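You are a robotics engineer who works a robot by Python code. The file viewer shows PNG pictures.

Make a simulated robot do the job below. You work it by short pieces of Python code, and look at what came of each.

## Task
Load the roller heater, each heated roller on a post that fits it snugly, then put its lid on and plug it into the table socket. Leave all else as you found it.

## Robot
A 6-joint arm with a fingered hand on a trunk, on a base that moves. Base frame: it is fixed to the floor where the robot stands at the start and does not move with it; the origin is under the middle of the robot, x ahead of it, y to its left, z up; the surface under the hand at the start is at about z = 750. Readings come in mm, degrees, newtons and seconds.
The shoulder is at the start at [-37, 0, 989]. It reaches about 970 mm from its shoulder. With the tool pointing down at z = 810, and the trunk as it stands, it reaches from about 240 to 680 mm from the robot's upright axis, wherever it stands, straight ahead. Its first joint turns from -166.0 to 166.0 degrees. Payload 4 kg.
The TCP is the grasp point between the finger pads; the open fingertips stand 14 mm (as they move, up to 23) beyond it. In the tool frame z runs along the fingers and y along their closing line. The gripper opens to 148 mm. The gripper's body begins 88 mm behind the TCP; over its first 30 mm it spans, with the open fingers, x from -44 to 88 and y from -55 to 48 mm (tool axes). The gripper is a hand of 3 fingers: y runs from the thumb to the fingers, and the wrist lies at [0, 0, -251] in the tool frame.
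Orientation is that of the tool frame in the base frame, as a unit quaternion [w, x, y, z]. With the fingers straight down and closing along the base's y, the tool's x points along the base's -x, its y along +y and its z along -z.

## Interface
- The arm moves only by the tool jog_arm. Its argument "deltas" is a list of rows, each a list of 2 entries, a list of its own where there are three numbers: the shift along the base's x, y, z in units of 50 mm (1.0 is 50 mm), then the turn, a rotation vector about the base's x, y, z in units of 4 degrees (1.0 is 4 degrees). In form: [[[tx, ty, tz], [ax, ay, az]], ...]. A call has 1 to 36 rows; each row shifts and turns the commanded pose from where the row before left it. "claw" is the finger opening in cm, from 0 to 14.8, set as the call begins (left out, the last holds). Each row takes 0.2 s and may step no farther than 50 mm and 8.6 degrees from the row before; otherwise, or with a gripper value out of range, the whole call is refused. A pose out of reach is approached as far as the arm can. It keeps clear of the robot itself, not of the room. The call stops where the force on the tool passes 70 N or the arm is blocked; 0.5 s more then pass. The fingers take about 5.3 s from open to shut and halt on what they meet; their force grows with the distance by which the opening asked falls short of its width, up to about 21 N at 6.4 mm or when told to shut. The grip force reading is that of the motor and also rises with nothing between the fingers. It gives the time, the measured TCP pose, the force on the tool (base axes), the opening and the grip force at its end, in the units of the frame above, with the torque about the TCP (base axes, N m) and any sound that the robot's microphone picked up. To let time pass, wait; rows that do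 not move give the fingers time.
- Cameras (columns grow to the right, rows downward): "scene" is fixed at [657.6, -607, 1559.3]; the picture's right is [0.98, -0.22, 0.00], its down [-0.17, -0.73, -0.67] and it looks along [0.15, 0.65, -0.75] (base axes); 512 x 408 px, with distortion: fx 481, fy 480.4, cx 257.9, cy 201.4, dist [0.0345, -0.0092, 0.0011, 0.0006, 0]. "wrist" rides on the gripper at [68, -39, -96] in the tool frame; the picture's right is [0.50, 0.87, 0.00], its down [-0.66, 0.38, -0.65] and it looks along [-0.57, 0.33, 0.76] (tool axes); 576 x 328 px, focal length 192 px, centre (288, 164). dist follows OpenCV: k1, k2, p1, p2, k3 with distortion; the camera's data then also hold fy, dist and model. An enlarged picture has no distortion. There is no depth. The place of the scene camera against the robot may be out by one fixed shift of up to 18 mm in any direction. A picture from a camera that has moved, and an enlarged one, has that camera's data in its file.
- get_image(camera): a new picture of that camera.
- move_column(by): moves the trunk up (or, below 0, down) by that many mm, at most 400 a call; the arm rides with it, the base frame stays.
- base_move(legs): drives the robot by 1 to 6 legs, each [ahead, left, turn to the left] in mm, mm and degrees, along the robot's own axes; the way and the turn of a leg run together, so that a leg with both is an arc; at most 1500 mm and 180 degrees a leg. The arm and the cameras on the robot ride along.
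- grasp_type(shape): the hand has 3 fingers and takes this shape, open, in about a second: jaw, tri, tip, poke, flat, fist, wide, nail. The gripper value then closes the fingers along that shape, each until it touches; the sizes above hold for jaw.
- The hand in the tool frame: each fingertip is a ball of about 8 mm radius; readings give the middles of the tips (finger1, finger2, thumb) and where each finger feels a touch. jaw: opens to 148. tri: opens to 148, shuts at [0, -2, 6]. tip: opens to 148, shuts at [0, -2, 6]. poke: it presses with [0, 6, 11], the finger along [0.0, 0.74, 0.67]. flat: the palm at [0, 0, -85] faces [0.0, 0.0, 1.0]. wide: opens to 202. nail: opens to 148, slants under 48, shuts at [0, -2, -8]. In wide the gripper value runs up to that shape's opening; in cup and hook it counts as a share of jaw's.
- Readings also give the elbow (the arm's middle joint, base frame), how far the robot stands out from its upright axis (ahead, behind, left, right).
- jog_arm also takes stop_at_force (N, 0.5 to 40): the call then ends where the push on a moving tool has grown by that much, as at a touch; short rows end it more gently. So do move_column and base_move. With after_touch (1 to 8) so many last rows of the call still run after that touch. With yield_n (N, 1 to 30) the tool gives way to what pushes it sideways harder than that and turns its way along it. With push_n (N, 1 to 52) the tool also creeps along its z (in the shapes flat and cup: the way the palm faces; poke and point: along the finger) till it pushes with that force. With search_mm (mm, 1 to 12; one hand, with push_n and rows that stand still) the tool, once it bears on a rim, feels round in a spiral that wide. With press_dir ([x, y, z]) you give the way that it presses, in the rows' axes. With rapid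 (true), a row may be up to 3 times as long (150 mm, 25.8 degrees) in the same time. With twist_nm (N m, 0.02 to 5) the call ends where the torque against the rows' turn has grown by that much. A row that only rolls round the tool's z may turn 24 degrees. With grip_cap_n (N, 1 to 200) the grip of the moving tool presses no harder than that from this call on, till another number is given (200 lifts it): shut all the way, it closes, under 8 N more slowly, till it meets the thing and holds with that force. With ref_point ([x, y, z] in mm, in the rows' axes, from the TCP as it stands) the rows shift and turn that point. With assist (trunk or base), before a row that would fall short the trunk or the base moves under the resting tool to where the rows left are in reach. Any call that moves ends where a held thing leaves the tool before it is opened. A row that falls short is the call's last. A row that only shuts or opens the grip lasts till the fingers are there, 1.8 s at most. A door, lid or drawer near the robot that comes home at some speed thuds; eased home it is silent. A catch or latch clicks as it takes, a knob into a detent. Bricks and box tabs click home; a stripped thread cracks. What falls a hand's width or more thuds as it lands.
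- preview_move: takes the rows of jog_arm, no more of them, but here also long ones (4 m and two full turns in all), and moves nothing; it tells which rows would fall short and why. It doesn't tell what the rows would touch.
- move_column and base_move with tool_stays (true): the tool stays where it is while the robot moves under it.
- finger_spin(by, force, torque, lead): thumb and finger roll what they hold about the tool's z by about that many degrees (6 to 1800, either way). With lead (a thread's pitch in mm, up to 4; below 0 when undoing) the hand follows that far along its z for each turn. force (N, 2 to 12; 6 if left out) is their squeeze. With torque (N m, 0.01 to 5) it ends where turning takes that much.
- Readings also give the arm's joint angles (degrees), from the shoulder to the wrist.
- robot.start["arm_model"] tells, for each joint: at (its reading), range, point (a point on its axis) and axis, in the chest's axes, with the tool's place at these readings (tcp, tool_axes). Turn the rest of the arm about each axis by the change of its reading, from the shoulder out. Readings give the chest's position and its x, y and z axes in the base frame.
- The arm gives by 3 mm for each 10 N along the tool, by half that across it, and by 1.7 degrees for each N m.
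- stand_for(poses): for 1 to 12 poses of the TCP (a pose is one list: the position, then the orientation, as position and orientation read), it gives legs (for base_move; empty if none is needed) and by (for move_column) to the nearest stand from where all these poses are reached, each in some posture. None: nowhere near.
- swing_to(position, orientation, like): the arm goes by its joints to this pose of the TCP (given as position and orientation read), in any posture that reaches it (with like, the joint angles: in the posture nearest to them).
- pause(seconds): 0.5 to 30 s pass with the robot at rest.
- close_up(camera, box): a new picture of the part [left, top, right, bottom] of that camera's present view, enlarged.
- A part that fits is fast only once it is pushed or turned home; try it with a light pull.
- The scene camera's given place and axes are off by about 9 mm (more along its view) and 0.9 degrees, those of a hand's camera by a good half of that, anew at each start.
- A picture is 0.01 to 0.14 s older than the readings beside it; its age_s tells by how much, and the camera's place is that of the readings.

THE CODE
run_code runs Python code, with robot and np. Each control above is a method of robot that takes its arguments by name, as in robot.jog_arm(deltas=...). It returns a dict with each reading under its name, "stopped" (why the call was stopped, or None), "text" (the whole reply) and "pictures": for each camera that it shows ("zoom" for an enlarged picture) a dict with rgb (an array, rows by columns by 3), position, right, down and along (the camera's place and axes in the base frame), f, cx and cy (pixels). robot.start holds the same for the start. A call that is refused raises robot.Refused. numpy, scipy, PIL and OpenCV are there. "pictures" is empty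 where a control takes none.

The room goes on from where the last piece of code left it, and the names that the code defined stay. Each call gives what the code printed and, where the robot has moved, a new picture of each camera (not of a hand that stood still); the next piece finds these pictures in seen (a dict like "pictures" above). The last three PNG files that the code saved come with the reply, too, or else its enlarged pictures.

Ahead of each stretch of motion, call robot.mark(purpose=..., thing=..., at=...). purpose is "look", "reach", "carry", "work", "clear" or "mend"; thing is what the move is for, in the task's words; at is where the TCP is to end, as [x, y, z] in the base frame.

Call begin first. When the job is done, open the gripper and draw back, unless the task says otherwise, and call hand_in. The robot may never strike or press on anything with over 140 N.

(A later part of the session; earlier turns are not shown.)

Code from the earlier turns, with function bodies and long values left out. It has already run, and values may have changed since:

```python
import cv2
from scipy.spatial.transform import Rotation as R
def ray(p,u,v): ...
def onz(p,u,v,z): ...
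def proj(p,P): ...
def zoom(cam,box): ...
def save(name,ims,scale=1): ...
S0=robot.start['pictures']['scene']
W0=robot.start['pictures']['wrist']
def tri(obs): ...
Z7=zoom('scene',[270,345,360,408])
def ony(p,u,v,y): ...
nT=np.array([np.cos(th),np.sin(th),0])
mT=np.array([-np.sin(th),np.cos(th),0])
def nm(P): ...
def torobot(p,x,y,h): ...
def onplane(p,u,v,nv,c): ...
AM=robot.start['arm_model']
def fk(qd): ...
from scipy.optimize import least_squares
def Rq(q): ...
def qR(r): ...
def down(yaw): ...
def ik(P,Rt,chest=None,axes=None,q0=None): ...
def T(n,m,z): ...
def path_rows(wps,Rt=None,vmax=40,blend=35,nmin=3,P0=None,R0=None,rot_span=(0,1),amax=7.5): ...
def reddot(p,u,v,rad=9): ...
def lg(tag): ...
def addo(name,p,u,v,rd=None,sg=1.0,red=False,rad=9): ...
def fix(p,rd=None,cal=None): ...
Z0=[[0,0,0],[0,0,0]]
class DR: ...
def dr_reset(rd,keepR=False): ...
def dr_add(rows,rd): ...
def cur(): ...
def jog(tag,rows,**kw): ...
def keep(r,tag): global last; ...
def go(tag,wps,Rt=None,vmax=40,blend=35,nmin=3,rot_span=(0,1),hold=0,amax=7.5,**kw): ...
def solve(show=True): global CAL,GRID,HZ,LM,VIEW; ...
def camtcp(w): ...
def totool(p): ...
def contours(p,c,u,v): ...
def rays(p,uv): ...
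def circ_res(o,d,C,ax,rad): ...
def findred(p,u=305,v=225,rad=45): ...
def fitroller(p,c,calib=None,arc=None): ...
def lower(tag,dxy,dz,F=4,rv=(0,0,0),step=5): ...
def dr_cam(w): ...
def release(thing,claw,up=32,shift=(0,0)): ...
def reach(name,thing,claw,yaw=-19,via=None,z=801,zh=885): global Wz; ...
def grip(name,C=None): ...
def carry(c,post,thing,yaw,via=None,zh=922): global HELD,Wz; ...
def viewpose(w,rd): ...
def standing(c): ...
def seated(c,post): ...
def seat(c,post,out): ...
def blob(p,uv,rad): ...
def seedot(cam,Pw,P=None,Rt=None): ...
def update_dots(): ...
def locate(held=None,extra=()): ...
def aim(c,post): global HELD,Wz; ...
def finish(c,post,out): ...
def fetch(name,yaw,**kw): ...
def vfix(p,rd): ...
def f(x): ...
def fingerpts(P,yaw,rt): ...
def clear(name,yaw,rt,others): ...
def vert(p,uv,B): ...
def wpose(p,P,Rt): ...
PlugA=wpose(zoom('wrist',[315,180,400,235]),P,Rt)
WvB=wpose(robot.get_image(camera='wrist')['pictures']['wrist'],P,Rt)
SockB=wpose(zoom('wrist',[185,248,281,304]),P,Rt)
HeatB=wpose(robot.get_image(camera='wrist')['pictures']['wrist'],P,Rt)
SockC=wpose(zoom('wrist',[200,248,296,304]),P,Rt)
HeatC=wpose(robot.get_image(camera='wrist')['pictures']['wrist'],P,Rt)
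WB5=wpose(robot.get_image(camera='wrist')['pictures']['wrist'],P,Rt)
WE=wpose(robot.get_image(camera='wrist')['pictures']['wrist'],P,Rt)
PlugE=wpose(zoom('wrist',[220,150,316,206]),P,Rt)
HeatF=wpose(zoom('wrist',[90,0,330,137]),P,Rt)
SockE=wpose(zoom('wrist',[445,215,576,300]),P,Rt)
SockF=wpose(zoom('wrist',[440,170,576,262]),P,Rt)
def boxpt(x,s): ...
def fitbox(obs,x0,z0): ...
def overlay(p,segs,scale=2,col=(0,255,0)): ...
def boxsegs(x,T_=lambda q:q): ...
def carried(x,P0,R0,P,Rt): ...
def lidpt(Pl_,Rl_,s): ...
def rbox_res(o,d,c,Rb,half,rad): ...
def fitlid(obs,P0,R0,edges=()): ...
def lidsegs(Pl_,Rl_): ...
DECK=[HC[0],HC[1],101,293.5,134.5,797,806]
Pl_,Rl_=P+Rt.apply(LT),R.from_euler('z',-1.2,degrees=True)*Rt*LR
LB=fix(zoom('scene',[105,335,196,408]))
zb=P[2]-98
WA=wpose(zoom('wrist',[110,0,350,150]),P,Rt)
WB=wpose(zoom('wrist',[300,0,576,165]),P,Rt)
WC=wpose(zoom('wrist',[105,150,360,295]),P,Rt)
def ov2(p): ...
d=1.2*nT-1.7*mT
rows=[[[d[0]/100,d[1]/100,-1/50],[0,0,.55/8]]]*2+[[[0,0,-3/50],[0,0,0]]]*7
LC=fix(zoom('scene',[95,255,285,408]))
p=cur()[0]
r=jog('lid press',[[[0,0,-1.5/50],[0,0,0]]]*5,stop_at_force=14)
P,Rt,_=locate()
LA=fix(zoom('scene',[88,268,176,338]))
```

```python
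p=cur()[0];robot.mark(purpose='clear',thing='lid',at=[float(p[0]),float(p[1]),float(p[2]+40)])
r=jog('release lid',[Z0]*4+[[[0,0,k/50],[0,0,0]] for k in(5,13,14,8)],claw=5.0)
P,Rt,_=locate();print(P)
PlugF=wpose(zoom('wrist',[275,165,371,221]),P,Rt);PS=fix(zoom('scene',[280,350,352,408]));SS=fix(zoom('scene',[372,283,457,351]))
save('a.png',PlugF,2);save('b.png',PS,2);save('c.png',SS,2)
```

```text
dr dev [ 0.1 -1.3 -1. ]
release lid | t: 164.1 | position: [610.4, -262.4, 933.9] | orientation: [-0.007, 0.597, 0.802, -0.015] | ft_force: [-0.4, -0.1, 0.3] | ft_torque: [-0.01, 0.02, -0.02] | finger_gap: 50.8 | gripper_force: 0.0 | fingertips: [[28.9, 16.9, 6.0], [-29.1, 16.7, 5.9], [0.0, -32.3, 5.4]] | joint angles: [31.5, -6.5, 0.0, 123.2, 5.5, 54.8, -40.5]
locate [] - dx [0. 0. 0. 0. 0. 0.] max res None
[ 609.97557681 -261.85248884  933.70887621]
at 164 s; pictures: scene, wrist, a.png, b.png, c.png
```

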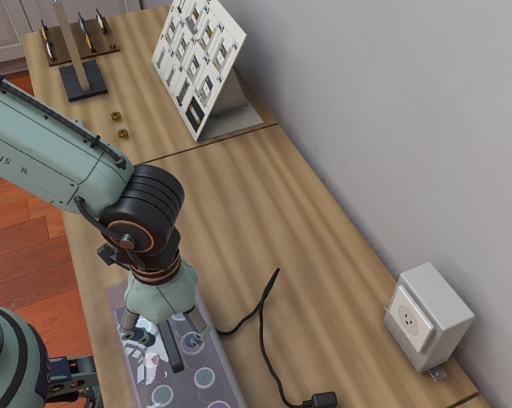

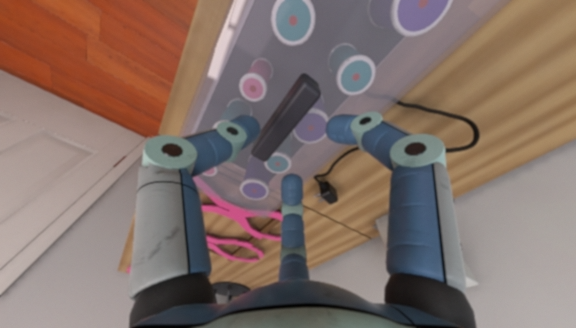

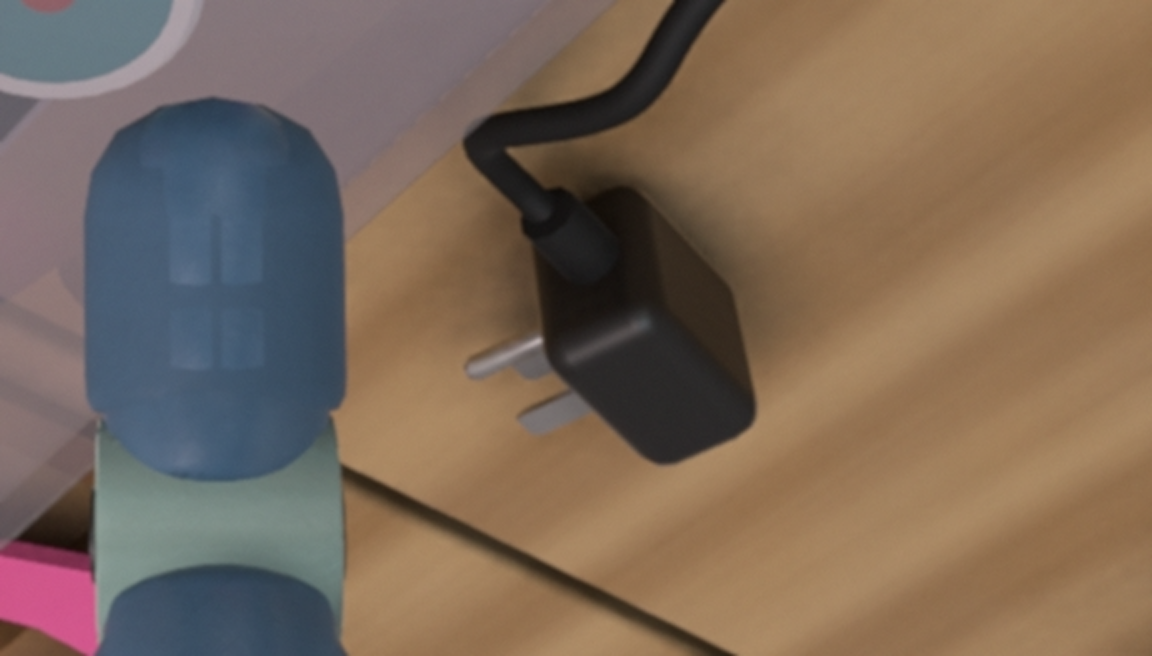

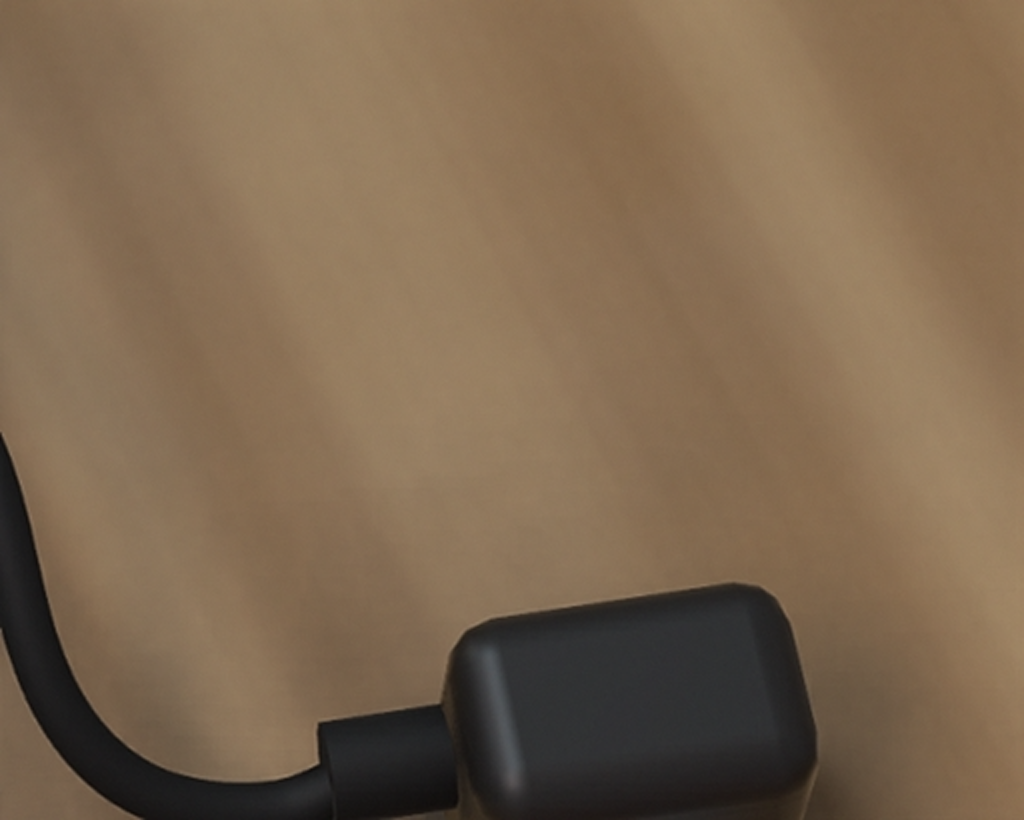

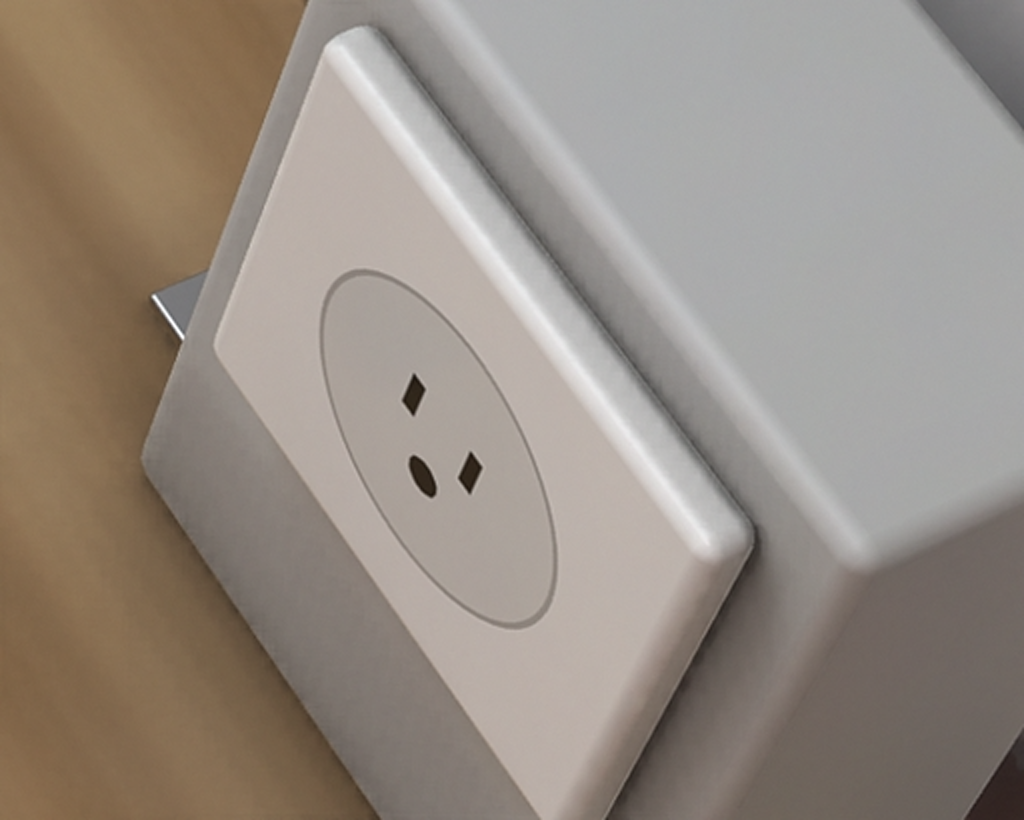

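```python
def darkblob(p,uv,rad=14):
    g=p['rgb'].astype(float).mean(-1);u0,v0=int(uv[0]),int(uv[1]);y0,x0=max(0,v0-rad-8),max(0,u0-rad-8);s=g[y0:v0+rad+9,x0:u0+rad+9];bg=np.median(s);lo=s.min()
    n,lab,stt,cen=cv2.connectedComponentsWithStats((s<(bg+lo)/2).astype(np.uint8));i=1+np.argmin(np.linalg.norm(cen[1:]+[x0,y0]-uv,axis=1))
    m=cv2.dilate((lab==i).astype(np.uint8),np.ones((3,3),np.uint8));w=m*np.clip(bg-s,0,None);yy,xx=np.mgrid[:s.shape[0],:s.shape[1]]
    return (w*xx).sum()/w.sum()+x0+.5,(w*yy).sum()/w.sum()+y0+.5
HOLE={}
for k,a,b in(('L',(414,394),(559,369)),('R',(470,472),(480,368)),('G',(423,476),(536,288))):
    Q=tri([(SS,a[0]/2,a[1]/2),(SockB,b[0]/2,b[1]/2)])[0]
    ob=[(p,*darkblob(p,proj(p,Q)[0])) for p in(SS,SockB,SockC,SockE,SockF)];Q,e=tri(ob);HOLE[k]=Q;print(k,nm(Q),e)
# plug frame: x along the pins, z away from the cord, origin in the body's middle
def plugR(yaw):
    a=np.radians(yaw);z=np.array([np.cos(a),np.sin(a),0]);x=np.array([np.sin(a),-np.cos(a),0]);return R.from_matrix(np.c_[x,np.cross(z,x),z])
SIL=[(0,PlugE,[(483,300),(484,410),(491,500),(502,540),(540,552),(600,549),(640,537),(651,480),(648,350),(643,260),(628,232),(505,234)]),
(0,PlugA,[(560,244),(620,268),(685,296),(712,340),(745,425),(753,462),(720,497),(672,521),(600,502),(515,468),(490,410)]),
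(0,fix(Z7),[(492,735),(510,704),(600,661),(690,621),(725,624),(760,675),(790,740),(778,775)]),
(1,PlugF,[(622,187),(680,234),(728,288),(745,360),(755,410),(720,443),(665,464),(620,435),(560,376),(540,320)]),
(1,PS,[(448,670),(470,628),(520,613),(620,598),(730,583),(778,600),(803,680),(817,750),(809,805)])]
SR=[(i,rays(p,np.array(uv)/2.)) for i,p,uv in SIL]
def f(x):
    out=[]
    for j,(i,(o,d)) in enumerate(SR):
        out+=list(rbox_res(o+x[11+3*j:14+3*j],d,np.r_[x[5+3*i:7+3*i],x[4]],plugR(x[7+3*i]),x[:3]/2,x[3])/.25)
    return np.r_[out,x[11:]/.6,(x[4]-x[1]/2-751)/1]
s=least_squares(f,np.r_[20,34,34,4,768,830,-360,12,826,-357,-5,np.zeros(15)],diff_step=1e-5);print(s.x.round(2),np.abs(s.fun).max());PX=s.x
PC=np.r_[PX[8:10],PX[4]];PR=plugR(PX[10]);PC0=np.r_[PX[5:7],PX[4]];PR0=plugR(PX[7])
def toplug(p,j,c,Rp):
    q_=dict(p);q_['position']=Rp.inv().apply(p['position']+PX[11+3*j:14+3*j]-c)
    for k in('right','down','along'):q_[k]=Rp.inv().apply(p[k])
    return q_
e_,a_,f_,s_=toplug(PlugE,0,PC0,PR0),toplug(PlugA,1,PC0,PR0),toplug(PlugF,3,PC,PR),toplug(PS,4,PC,PR)
ey=np.array([0,1.,0])
print('y axis',PR.apply(ey),'ground tip',onplane(e_,346/2,364/2,ey,0),onplane(a_,438/2,464/2,ey,0),onplane(f_,467/2,371/2,ey,0))
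print('blade',tri([(e_,379/2,450/2),(a_,516/2,506/2),(f_,526/2,427/2)]),onplane(e_,379/2,450/2,ey,-6.35),onplane(f_,526/2,427/2,ey,-6.35))
print('relief end',onplane(s_,322/2,772/2,ey,0),onplane(f_,540/2,208/2,ey,0),nm(PC))
```

```text
L [ 904.6 -468.7  858.8] [0.1, 0.3, 0.2, 0.5, 0.7]
R [ 904.6 -481.4  858.8] [0.1, 0.2, 0.2, 0.5, 0.7]
G [ 904.6 -475.   846.9] [0.1, 0.3, 0.2, 0.5, 0.7]
[ 2.3360e+01  3.5700e+01  3.9110e+01  5.9500e+00  7.6808e+02  8.2419e+02
 -3.6509e+02  1.0140e+01  8.2298e+02 -3.6051e+02 -5.2000e+00  2.3000e-01
  8.8000e-01  1.9000e-01 -2.0000e-02 -5.0000e-01  4.7000e-01 -2.2000e-01
 -3.8000e-01 -1.2000e-01  1.6000e-01  5.7000e-01  7.0000e-02 -1.6000e-01
 -5.7000e-01 -3.3000e-01] 2.381890687085793
y axis [ 0.  0. -1.] ground tip [ 3.17786658e+01  2.84217094e-14 -7.25556012e+00] [31.86553566  0.         -7.92891915] [31.60103293  0.         -7.85169457]
blade (array([27.62481972, -6.95356375,  3.84223543]), [0.1, 0.3, 0.3]) [27.79210964 -6.35        4.69196029] [27.83615599 -6.35        4.81077469]
relief end [ -1.86615892   0.         -34.58168261] [ -1.50735838   0.         -35.46063964] [ 739.1 -510.9  768.1]
at 164 s; pictures: none, as the robot has not moved
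```

```python
PHI=np.radians(65)
tz=np.array([np.cos(PHI),np.sin(PHI),0]);ty=np.array([np.sin(PHI),-np.cos(PHI),0]);RTP=R.from_matrix(np.c_[[0,0,1],ty,tz])
TCPp=np.array([6.0,-13.5,0])-15.6*ty-5.7*tz;print('tcp in plug',TCPp)
SC=T(904.6,-475.05,854.4);RS=R.from_matrix(np.c_[nT,mT,[0,0,1]])
Ppick,Rpick=PC+PR.apply(TCPp),PR*RTP
Pins,Rins=SC-11*nT+RS.apply(TCPp),RS*RTP
print(nm(Ppick),nm(Pins),'wrist',nm(Pins+Rins.apply([0,0,-251])))
from scipy.spatial.transform import Slerp
A=np.array(last['chest axes']).T
for dn,dm in((0,0),(30,-30),(40,-40),(50,-20),(40,-50)):
    c=np.array(last['chest position'])+dn*nT+dm*mT
    q0,e=ik(Ppick,Rpick,c,q0=[32,35,0,80,0,50,70]);print((dn,dm),'pick',q0,e)
    sl=Slerp([0,1],R.concatenate([Rpick,Rins]))
    for t in np.linspace(0,1,6):
        q0,e=ik((Ppick+[0,0,90])*(1-t)+t*(Pins-45*nT),sl(t),c,q0=q0)
    print('   pre',q0,e);q0,e=ik(Pins,Rins,c,q0=q0);print('   ins',q0,e,'elbow',nm(A@fk(q0)[2][3]+c))
print(np.degrees((Rins*Rpick.inv()).magnitude()),[nm(sl(t).apply([0,0,-251])).tolist() for t in np.linspace(0,1,6)])
save('a.png',WE,2);save('b.png',WvB,2);save('c.png',WB5,2)
```

```text
tcp in plug [-10.54732557 -12.0731095    0.        ]
[ 742.  -500.8  780.2] [ 883.1 -487.1  854.4] wrist [ 777.  -714.6  854.4]
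(0, 0) pick [ 20.4  35.    0.   88.8 -29.1  47.3 105.9] 0.0
   pre [ 44.7  86.8   0.   12.1  91.7 111.1 -18.2] 0.5
   ins [ 42.6  86.   -0.   12.1  92.6 106.1 -17.4] 24.9 elbow [ 505.9 -457.5  922.2]
(30, -30) pick [ 18.5  30.4  -0.   98.1 -31.6  44.  111.2] 0.0
   pre [ 44.7  68.8  -0.   50.9  83.7 110.3 -40.5] 0.0
   ins [ 42.2  77.5   0.   31.   88.8 108.7 -28.5] 0.0 elbow [ 547.1 -484.1  976.8]
(40, -40) pick [ 17.8  28.9  -0.  101.  -32.4  43.  113. ] 0.0
   pre [ 44.7  66.1  -0.   57.   82.5 109.9 -44.2] 0.0
   ins [ 42.1  72.7   0.   41.5  86.9 108.5 -34.5] 0.0 elbow [ 560.2 -490.3 1008. ]
(50, -20) pick [ 20.3  28.8  -0.  101.6 -32.6  41.6 111. ] 0.0
   pre [ 46.5  67.9   0.   53.7  82.  111.6 -42.7] 0.0
   ins [ 43.8  75.    0.   36.9  87.  110.2 -32.2] 0.0 elbow [ 561.7 -480.1  994.5]
(40, -50) pick [ 16.7  28.6  -0.  101.7 -32.7  43.2 114.2] 0.0
   pre [ 44.1  64.8   0.   59.9  82.3 109.2 -45.7] 0.0
   ins [ 41.5  70.8  -0.   45.4  86.5 107.8 -36.6] 0.0 elbow [ 563.2 -495.7 1019.8]
129.75520356193178 [[29.6, 101.9, 227.5], [-59.0, 47.2, 239.4], [-127.0, -28.6, 214.6], [-160.7, -110.3, 158.2], [-153.2, -181.4, 81.5], [-106.1, -227.5, -0.0]]
at 164 s; pictures: a.png, b.png, c.png
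```

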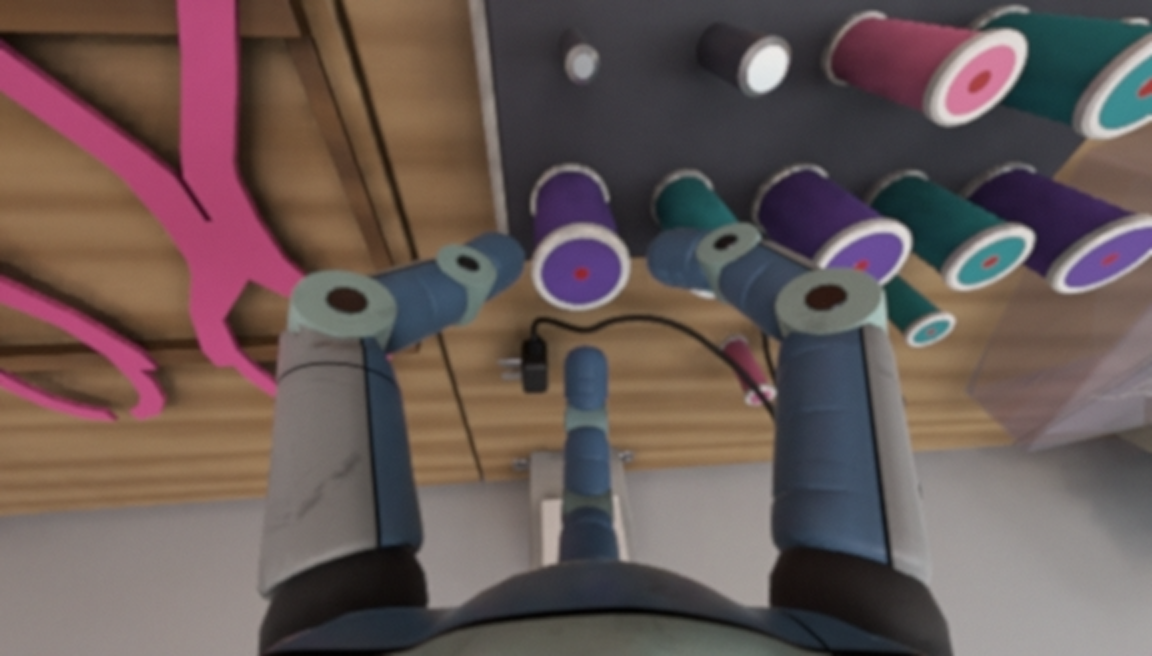

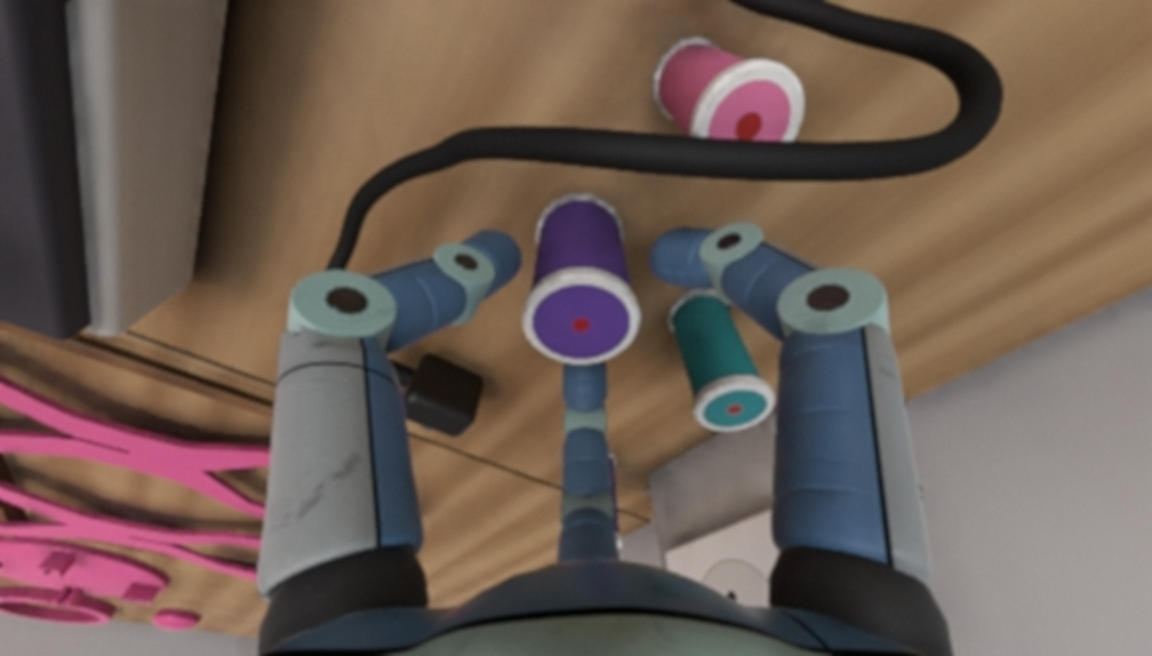

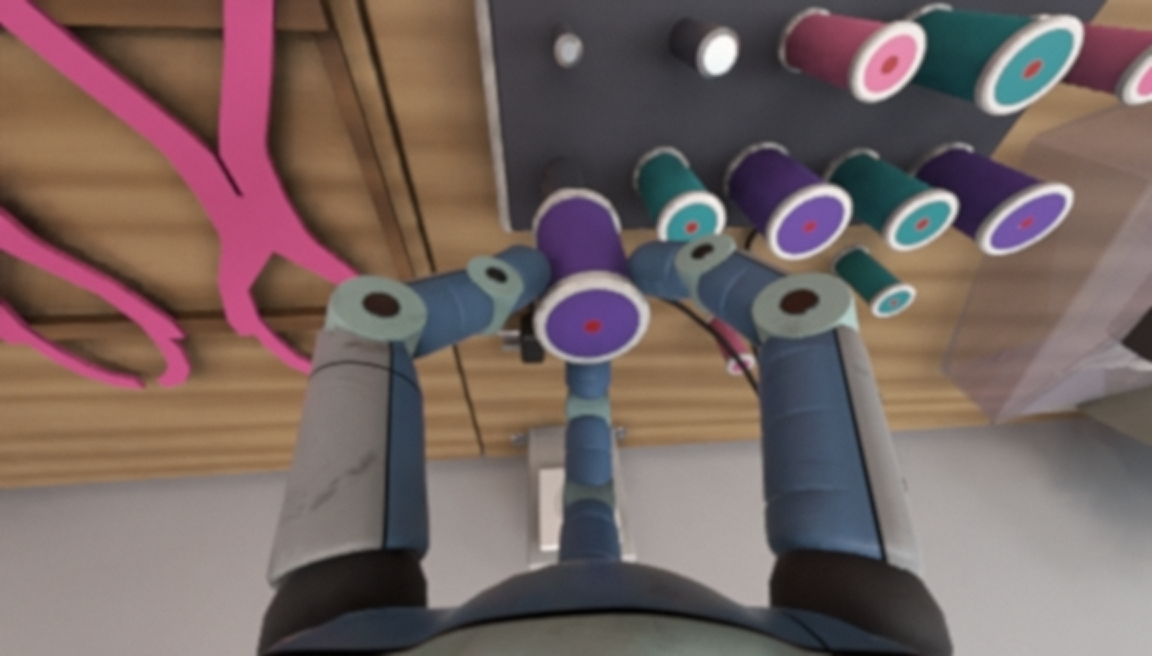

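```python
for ob in ([(WE,104,110),(WB5,120.5,98),(HeatC,58.5,91)],[(WE,123.5,140.5),(WB5,136,127),(HeatC,80,122)]):
    Q,e=tri(ob);print(nm(Q),e)
print('tip',nm(tri([(HeatC,133,198),(HeatB,121,201),(wpose(W0,np.array([952.9,-364.5,805.6]),Rq([0.03,0.415,0.907,0.064])),86,158)])[0]))
# wrist housing size from the scene picture at the purple roller by the socket
rd=lg('above v3');wp=np.array(rd['position'])+Rq(rd['orientation']).apply([0,0,-251]);s0=fix(S0)
print(proj(s0,wp),'mm per px',((wp-s0['position'])@s0['along'])/481)
qd=rd['joint angles'];Rm=np.eye(3)
for i in range(5):
    ax=np.array(AM['axis'][i])
    if np.linalg.norm(ax)>.5: Rm=Rm@R.from_rotvec(ax*np.radians(qd[i]-AM['at'][i])).as_matrix()
a5=np.array(rd['chest axes']).T@Rm@np.array(AM['axis'][5]);print([proj(s0,wp+a5*k).round(0).tolist() for k in(-60,-50,-40,40,50)])
print('trunk front',[nm(onz(s0,49,365,z)) for z in(700,750,800,850,900)])
save('a.png',zoom('scene',[0,290,147,408]),2)
```

```text
[ 594.5 -688.1  779.3] [2.3, 0.6, 2.8]
[ 640.1 -696.4  771.2] [1.1, 0.6, 0.7]
tip [ 800.5 -691.2  764.3]
[[445.56662909 309.4337694 ]] mm per px 1.1219234590543465
[[[447.0, 363.0]], [[447.0, 354.0]], [[447.0, 345.0]], [[445.0, 277.0]], [[444.0, 270.0]]]
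trunk front [array([ 325.9, -222.3,  700. ]), array([ 338.2, -251.5,  750. ]), array([ 350.4, -280.7,  800. ]), array([ 362.6, -309.8,  850. ]), array([ 374.9, -339. ,  900. ])]
at 164 s; pictures: a.png
```

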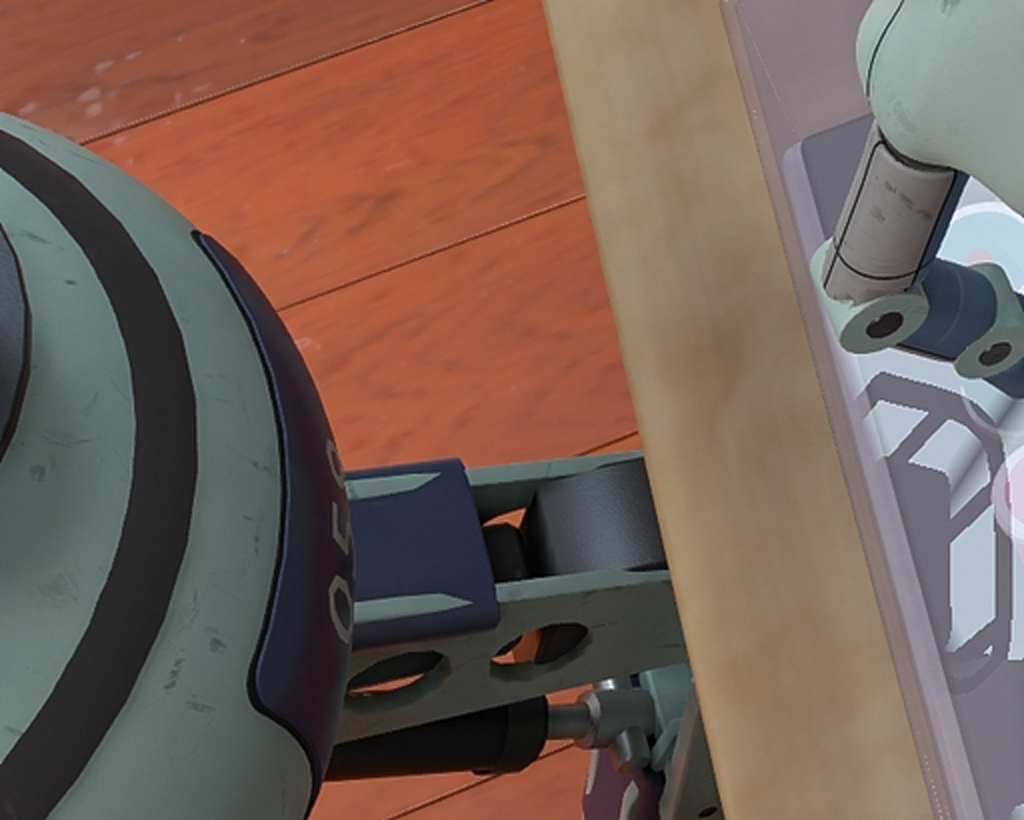

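```python
robot.mark(purpose='reach',thing='plug',at=Ppick.round(1).tolist())
r=keep(robot.base_move(legs=[[37,-42,0]]),'shift');dr_reset(r);print(r['stopped'],nm(np.array(r['chest position'])))
dr_cam(robot.get_image(camera='wrist')['pictures']['wrist'])
p,Rc=cur()
def longrows(poses):
    p,Rc=cur();rows=[]
    for P_,R__ in poses:
        rows.append([((P_-p)/50).tolist(),(np.degrees((R__*Rc.inv()).as_rotvec())/4).tolist()]);p,Rc=P_,R__
    return rows
print(robot.preview_move(deltas=longrows([(Ppick+[0,0,100],Rpick),(Ppick,Rpick),(Ppick+[0,0,80],Rpick),(Pins-40*nT,Rins),(Pins+5*nT,Rins)]))['text'])
r=go('above plug',[p+[60,-20,12],Ppick+[-8,6,125],Ppick+[0,0,32]],Rpick,blend=45,claw=5.4,rot_span=(.05,.85),hold=1)
P,Rt,_=locate();print(P-Ppick)
WP=zoom('wrist',[198,60,378,162]);dr_cam(WP);WPw=wpose(WP,P,Rt)
def plugsegs(c,Rp):
    s=[]
    for a,b in boxsegs([0,0,0,22,34,-19,19]): s.append((a,b))
    for x in(-11,11):
        for y in(-17,17): s.append((np.array([x,y,-19]),np.array([x,y,19])))
    s+=[(np.array([11,0,-7.6]),np.array([31.7,0,-7.6])),(np.array([11,6.35,4.3]),np.array([27.8,6.35,4.3])),(np.array([11,-6.35,4.3]),np.array([27.8,-6.35,4.3]))]
    return [(c+Rp.apply(a),c+Rp.apply(b)) for a,b in s]
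save('a.png',overlay(WPw,plugsegs(PC,PR)));save('b.png',zoom('scene',[95,255,285,408]),2)
```

```text
shift | t: 165.4 | position: [653.8, -298.0, 932.1] | orientation: [-0.007, 0.597, 0.802, -0.015] | ft_force: [1.0, 1.5, -0.1] | ft_torque: [-0.02, -0.02, -0.01] | finger_gap: 50.8 | gripper_force: 0.0 | fingertips: [[28.9, 16.9, 6.0], [-29.1, 16.7, 5.9], [0.0, -32.3, 5.4]] | joint angles: [31.5, -6.5, 0.0, 123.1, 5.5, 54.9, -40.6]
None [ 246.2 -242.   995.6]
every row is in reach
fingertips at the last pose, as now bent (base frame): [[982.0, -307.0, 884.0], [981.0, -306.0, 826.0], [934.0, -294.0, 855.0]]
dr dev [0.1 0.4 1.7]
above plug | t: 170.2 | position: [824.0, -349.6, 813.9] | orientation: [0.215, 0.975, -0.048, -0.009] | ft_force: [0.6, 0.7, 1.0] | ft_torque: [0.02, 0.01, 0.01] | finger_gap: 54.5 | gripper_force: 0.2 | fingertips: [[31.1, 17.0, 5.5], [-30.4, 16.7, 6.8], [0.2, -35.0, 5.8]] | joint angles: [17.6, 25.8, 0.0, 99.7, -29.9, 46.8, 109.9]
locate [] - dx [0. 0. 0. 0. 0. 0.] max res None
[-6.79373134e-02  1.19454050e-02  3.28339480e+01]
at 170 s; pictures: scene, wrist, a.png, b.png
```

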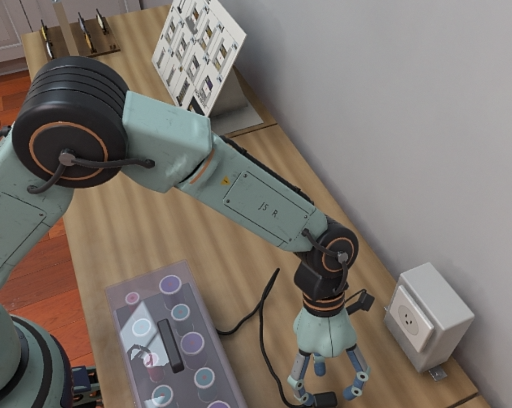

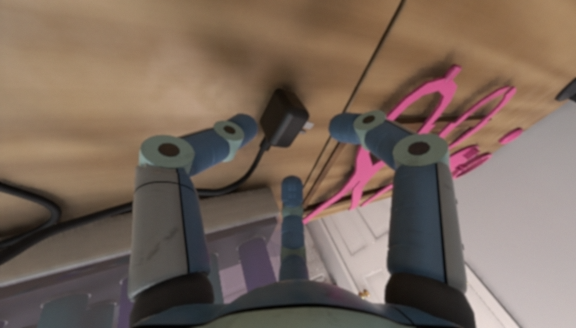

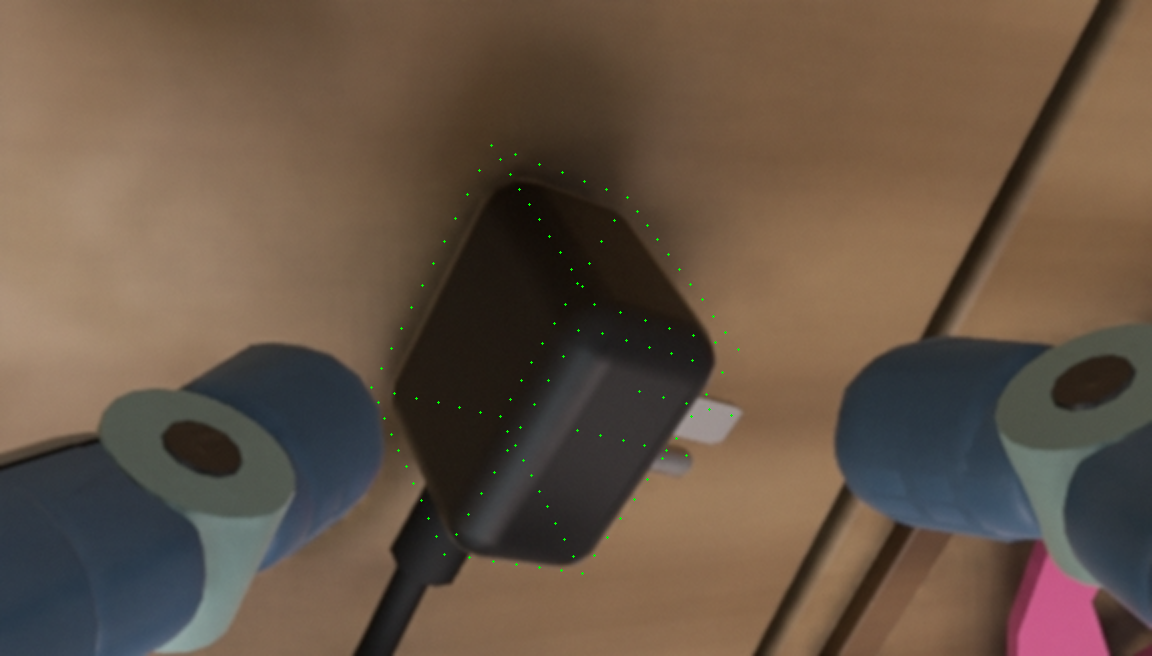

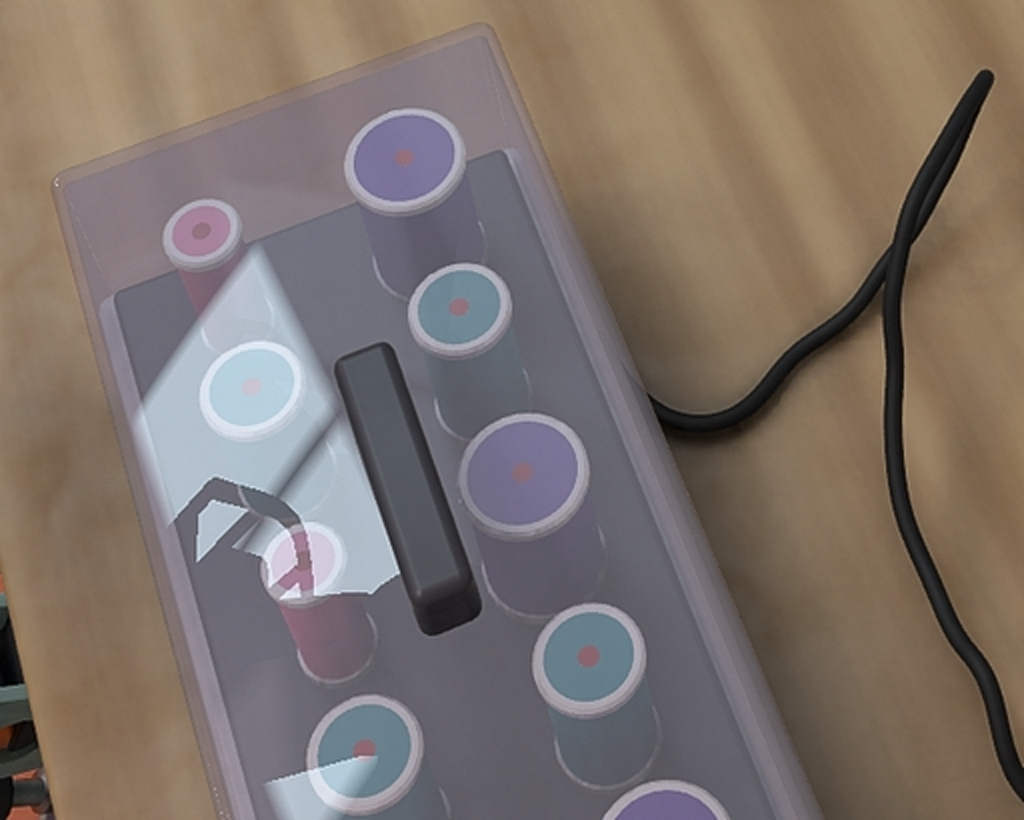

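```python
SIL.append((1,WPw,[(485,205),(440,295),(392,392),(420,465),(448,528),(470,554),(520,560),(565,565),(590,549),(630,495),(670,438),(705,390),(716,358),(700,322),(660,264),(622,214),(570,194),(520,179),(498,189)]))
SR=[(i,rays(p,np.array(uv)/2.)) for i,p,uv in SIL]
def f(x):
    out=[]
    for j,(i,(o,d)) in enumerate(SR):
        out+=list(rbox_res(o+x[11+3*j:14+3*j],d,np.r_[x[5+3*i:7+3*i],x[4]],plugR(x[7+3*i]),x[:3]/2,x[3])/.25)
    return np.r_[out,x[11:26]/.6,x[26:]/1.2,(x[4]-x[1]/2-751)/1]
x0=np.r_[PX,0,0,0]
s=least_squares(lambda y:f(y-10+x0),np.full(len(x0),10.),diff_step=1e-3);PX=s.x-10+x0;np.set_printoptions(suppress=True);print(PX.round(2),np.abs(s.fun).max())
PC=np.r_[PX[8:10],PX[4]];PR=plugR(PX[10])
Ptrue=P+PX[26:29];print('tcp in plug frame now',PR.inv().apply(Ptrue-PC),'rot err',np.degrees((PR*RTP*Rt.inv()).as_rotvec()))
PS2=fix(zoom('scene',[280,335,375,408]));im=overlay(PS2,plugsegs(PC,PR))
for tp in last['fingertips']:
    x,y=proj(PS2,Ptrue+Rt.apply(tp))[0]*2;cv2.circle(im,(int(x),int(y)),48,(255,255,0),1)
save('a.png',im)
```

```text
[  23.29   35.48   39.22    5.92  768.21  824.05 -365.07   10.13  822.72
 -360.61   -5.47    0.27    0.93    0.14    0.04   -0.58    0.45   -0.31
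   -0.35   -0.11    0.09    0.35   -0.01   -0.37   -0.65   -0.37    1.15
    1.2     0.34] 2.2691589337631015
tcp in plug frame now [-11.98592921 -45.10777569   1.16212246] rot err [-0.15210171  0.15206639  0.05448055]
at 170 s; pictures: a.png
```

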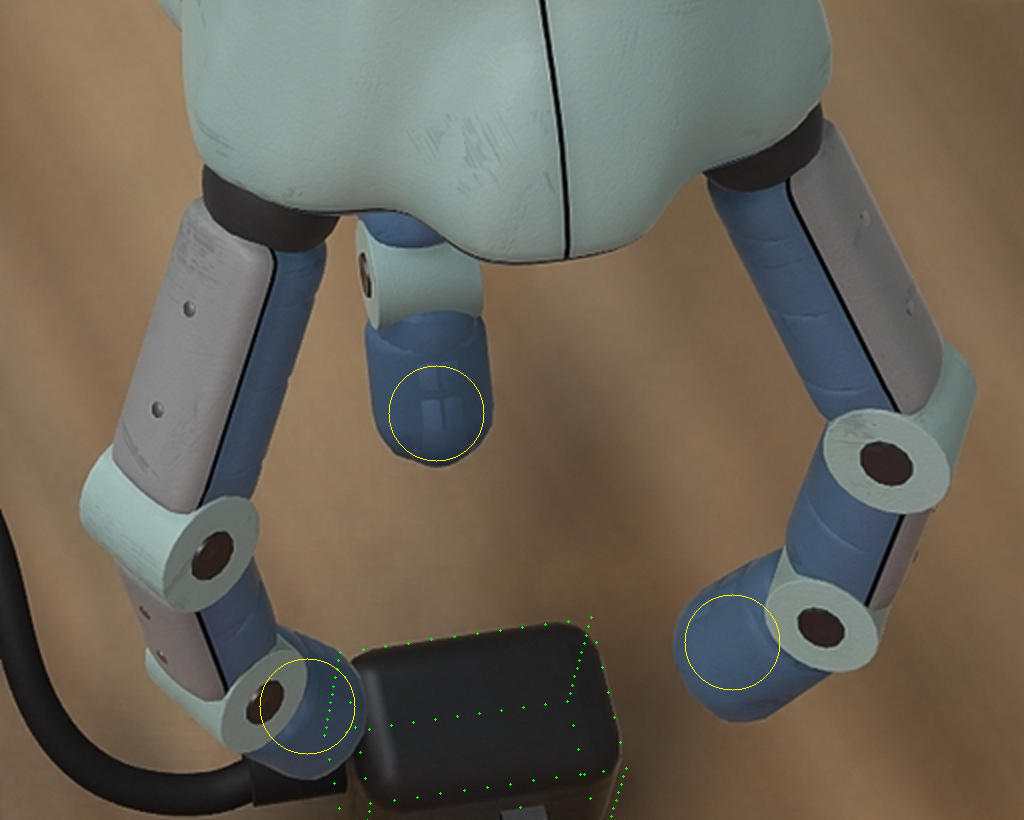

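```python
d=PC+PR.apply(TCPp)-Ptrue;print(d)
r=lower('at plug',d[:2],-d[2]+.5,F=3.5,step=4.5)
P,Rt,_=locate();print(PR.inv().apply(P+PX[26:29]-PC))
WP2=wpose(zoom('wrist',[213,85,363,190]),P+PX[26:29],Rt);save('a.png',overlay(WP2,plugsegs(PC,PR)))
PS2=fix(zoom('scene',[280,335,375,408]));save('b.png',overlay(PS2,plugsegs(PC,PR)))
```

```text
[ -1.29385759  -1.32137867 -33.03466619]
dr dev [ 1.4  0.2 -0.3]
at plug | t: 172.2 | position: [824.0, -351.1, 778.7] | orientation: [0.215, 0.975, -0.047, -0.009] | ft_force: [0.0, 0.3, 1.4] | ft_torque: [0.05, 0.05, 0.01] | finger_gap: 54.6 | gripper_force: 0.2 | fingertips: [[31.1, 17.0, 5.5], [-30.4, 16.7, 6.8], [0.2, -35.0, 5.8]] | touch: [-, -, [-1.3, -37.5, 14.8]] | joint angles: [17.5, 29.2, 0.0, 100.5, -32.0, 43.2, 113.0]
stopped: None
locate [] - dx [0. 0. 0. 0. 0. 0.] max res None
[-10.99222333 -11.02499431   1.12736823]
at 172 s; pictures: scene, wrist, a.png, b.png
```

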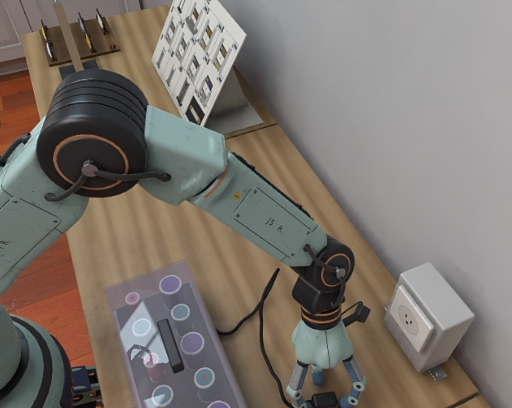

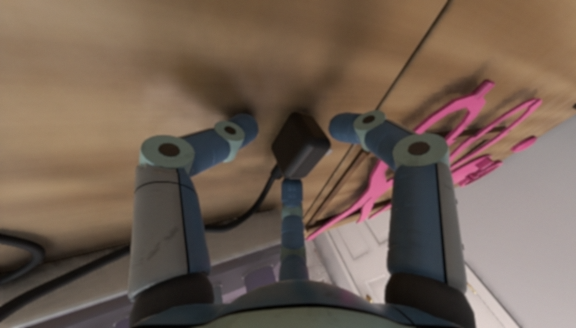

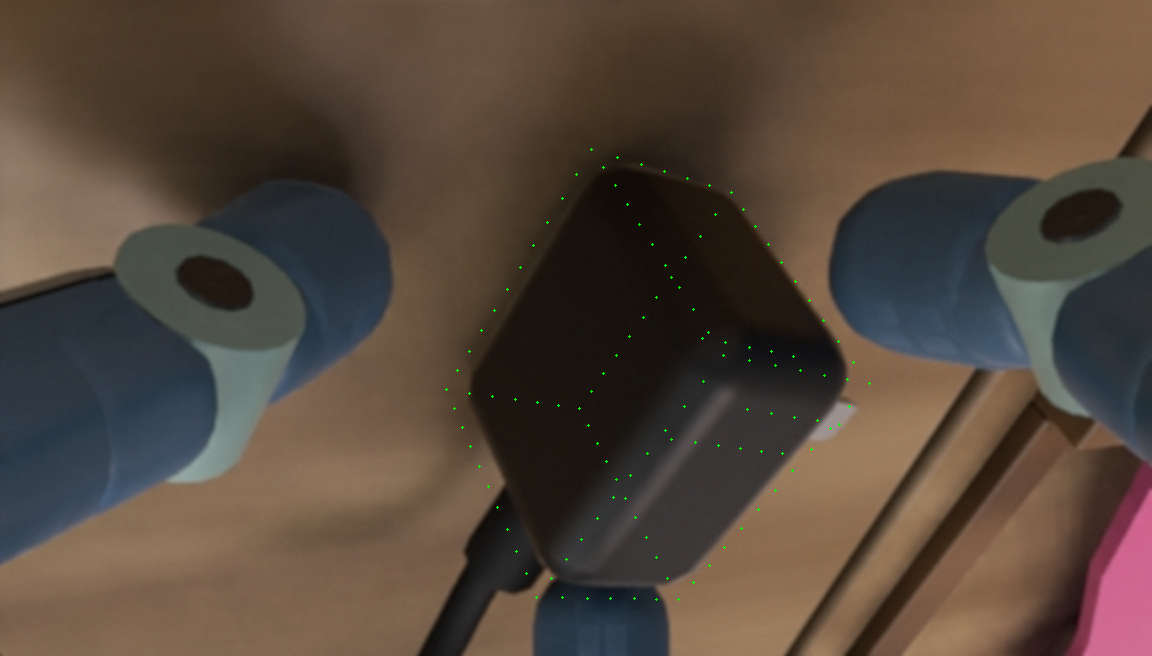

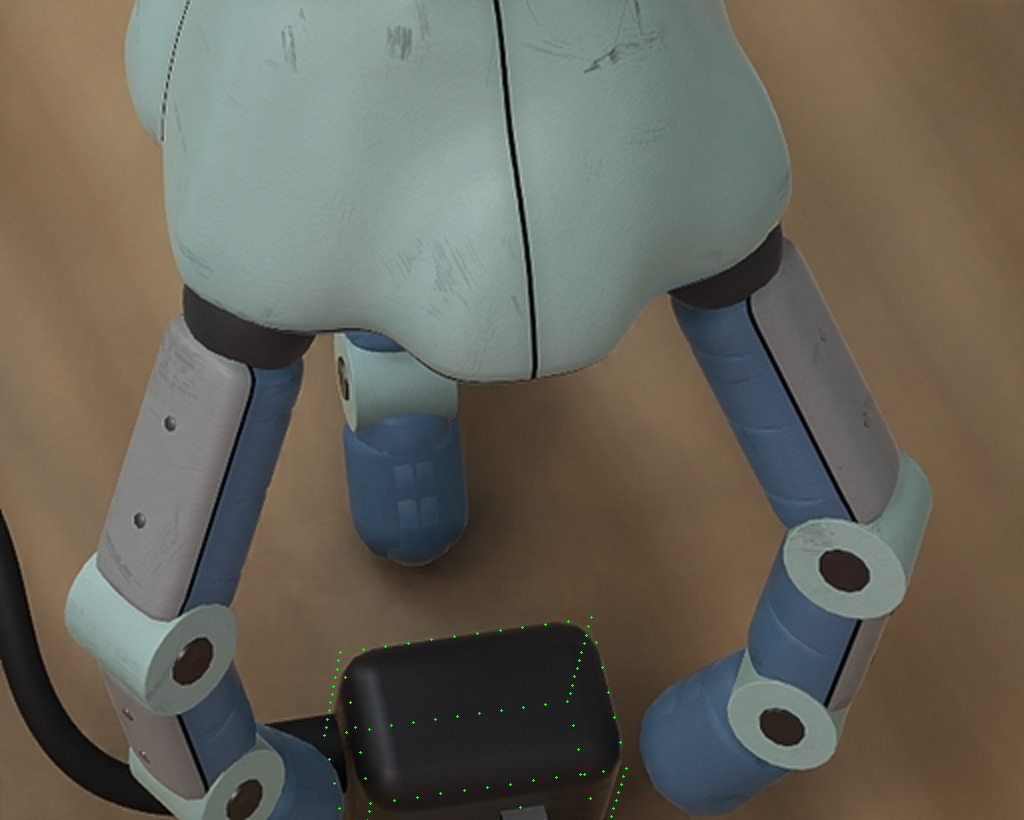

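```python
d=PR.apply([0,-0.7,-1.0])
r=jog('grip plug',[[(d/50).tolist(),[0,0,0]]]+[Z0]*11,claw=0,grip_cap_n=21)
P,Rt,_=locate();print(PR.inv().apply(P+PX[26:29]-PC))
WP3=wpose(zoom('wrist',[213,85,363,190]),P+PX[26:29],Rt);save('a.png',overlay(WP3,plugsegs(PC,PR)))
PS3=fix(zoom('scene',[280,335,375,408]));save('b.png',overlay(PS3,plugsegs(PC,PR)))
PT=Rt.inv().apply(PC-P-PX[26:29]);PRT=Rt.inv()*PR
```

```text
dr dev [ 0.3 -0.4  1.5]
grip plug | t: 175.0 | position: [822.2, -351.6, 781.2] | orientation: [0.215, 0.975, -0.047, -0.009] | ft_force: [0.1, -1.3, -0.2] | mean force: [-0.14, -0.01, 0.07] | ft_torque: [0.01, 0.02, 0.0] | finger_gap: 24.3 | gripper_force: 21.5 | fingertips: [[25.2, 14.8, 4.7], [-24.5, 13.5, 4.6], [0.3, -7.3, 4.6]] | touch: [[20.1, 15.5, 5.0], [-21.0, 13.5, 7.7], [-0.4, -1.7, 6.7]] | joint angles: [17.6, 29.0, 0.0, 100.8, -32.1, 43.2, 113.0]
locate [] - dx [0. 0. 0. 0. 0. 0.] max res None
[ -9.91547293 -12.67616502  -0.57057853]
at 175 s; pictures: scene, wrist, a.png, b.png
```

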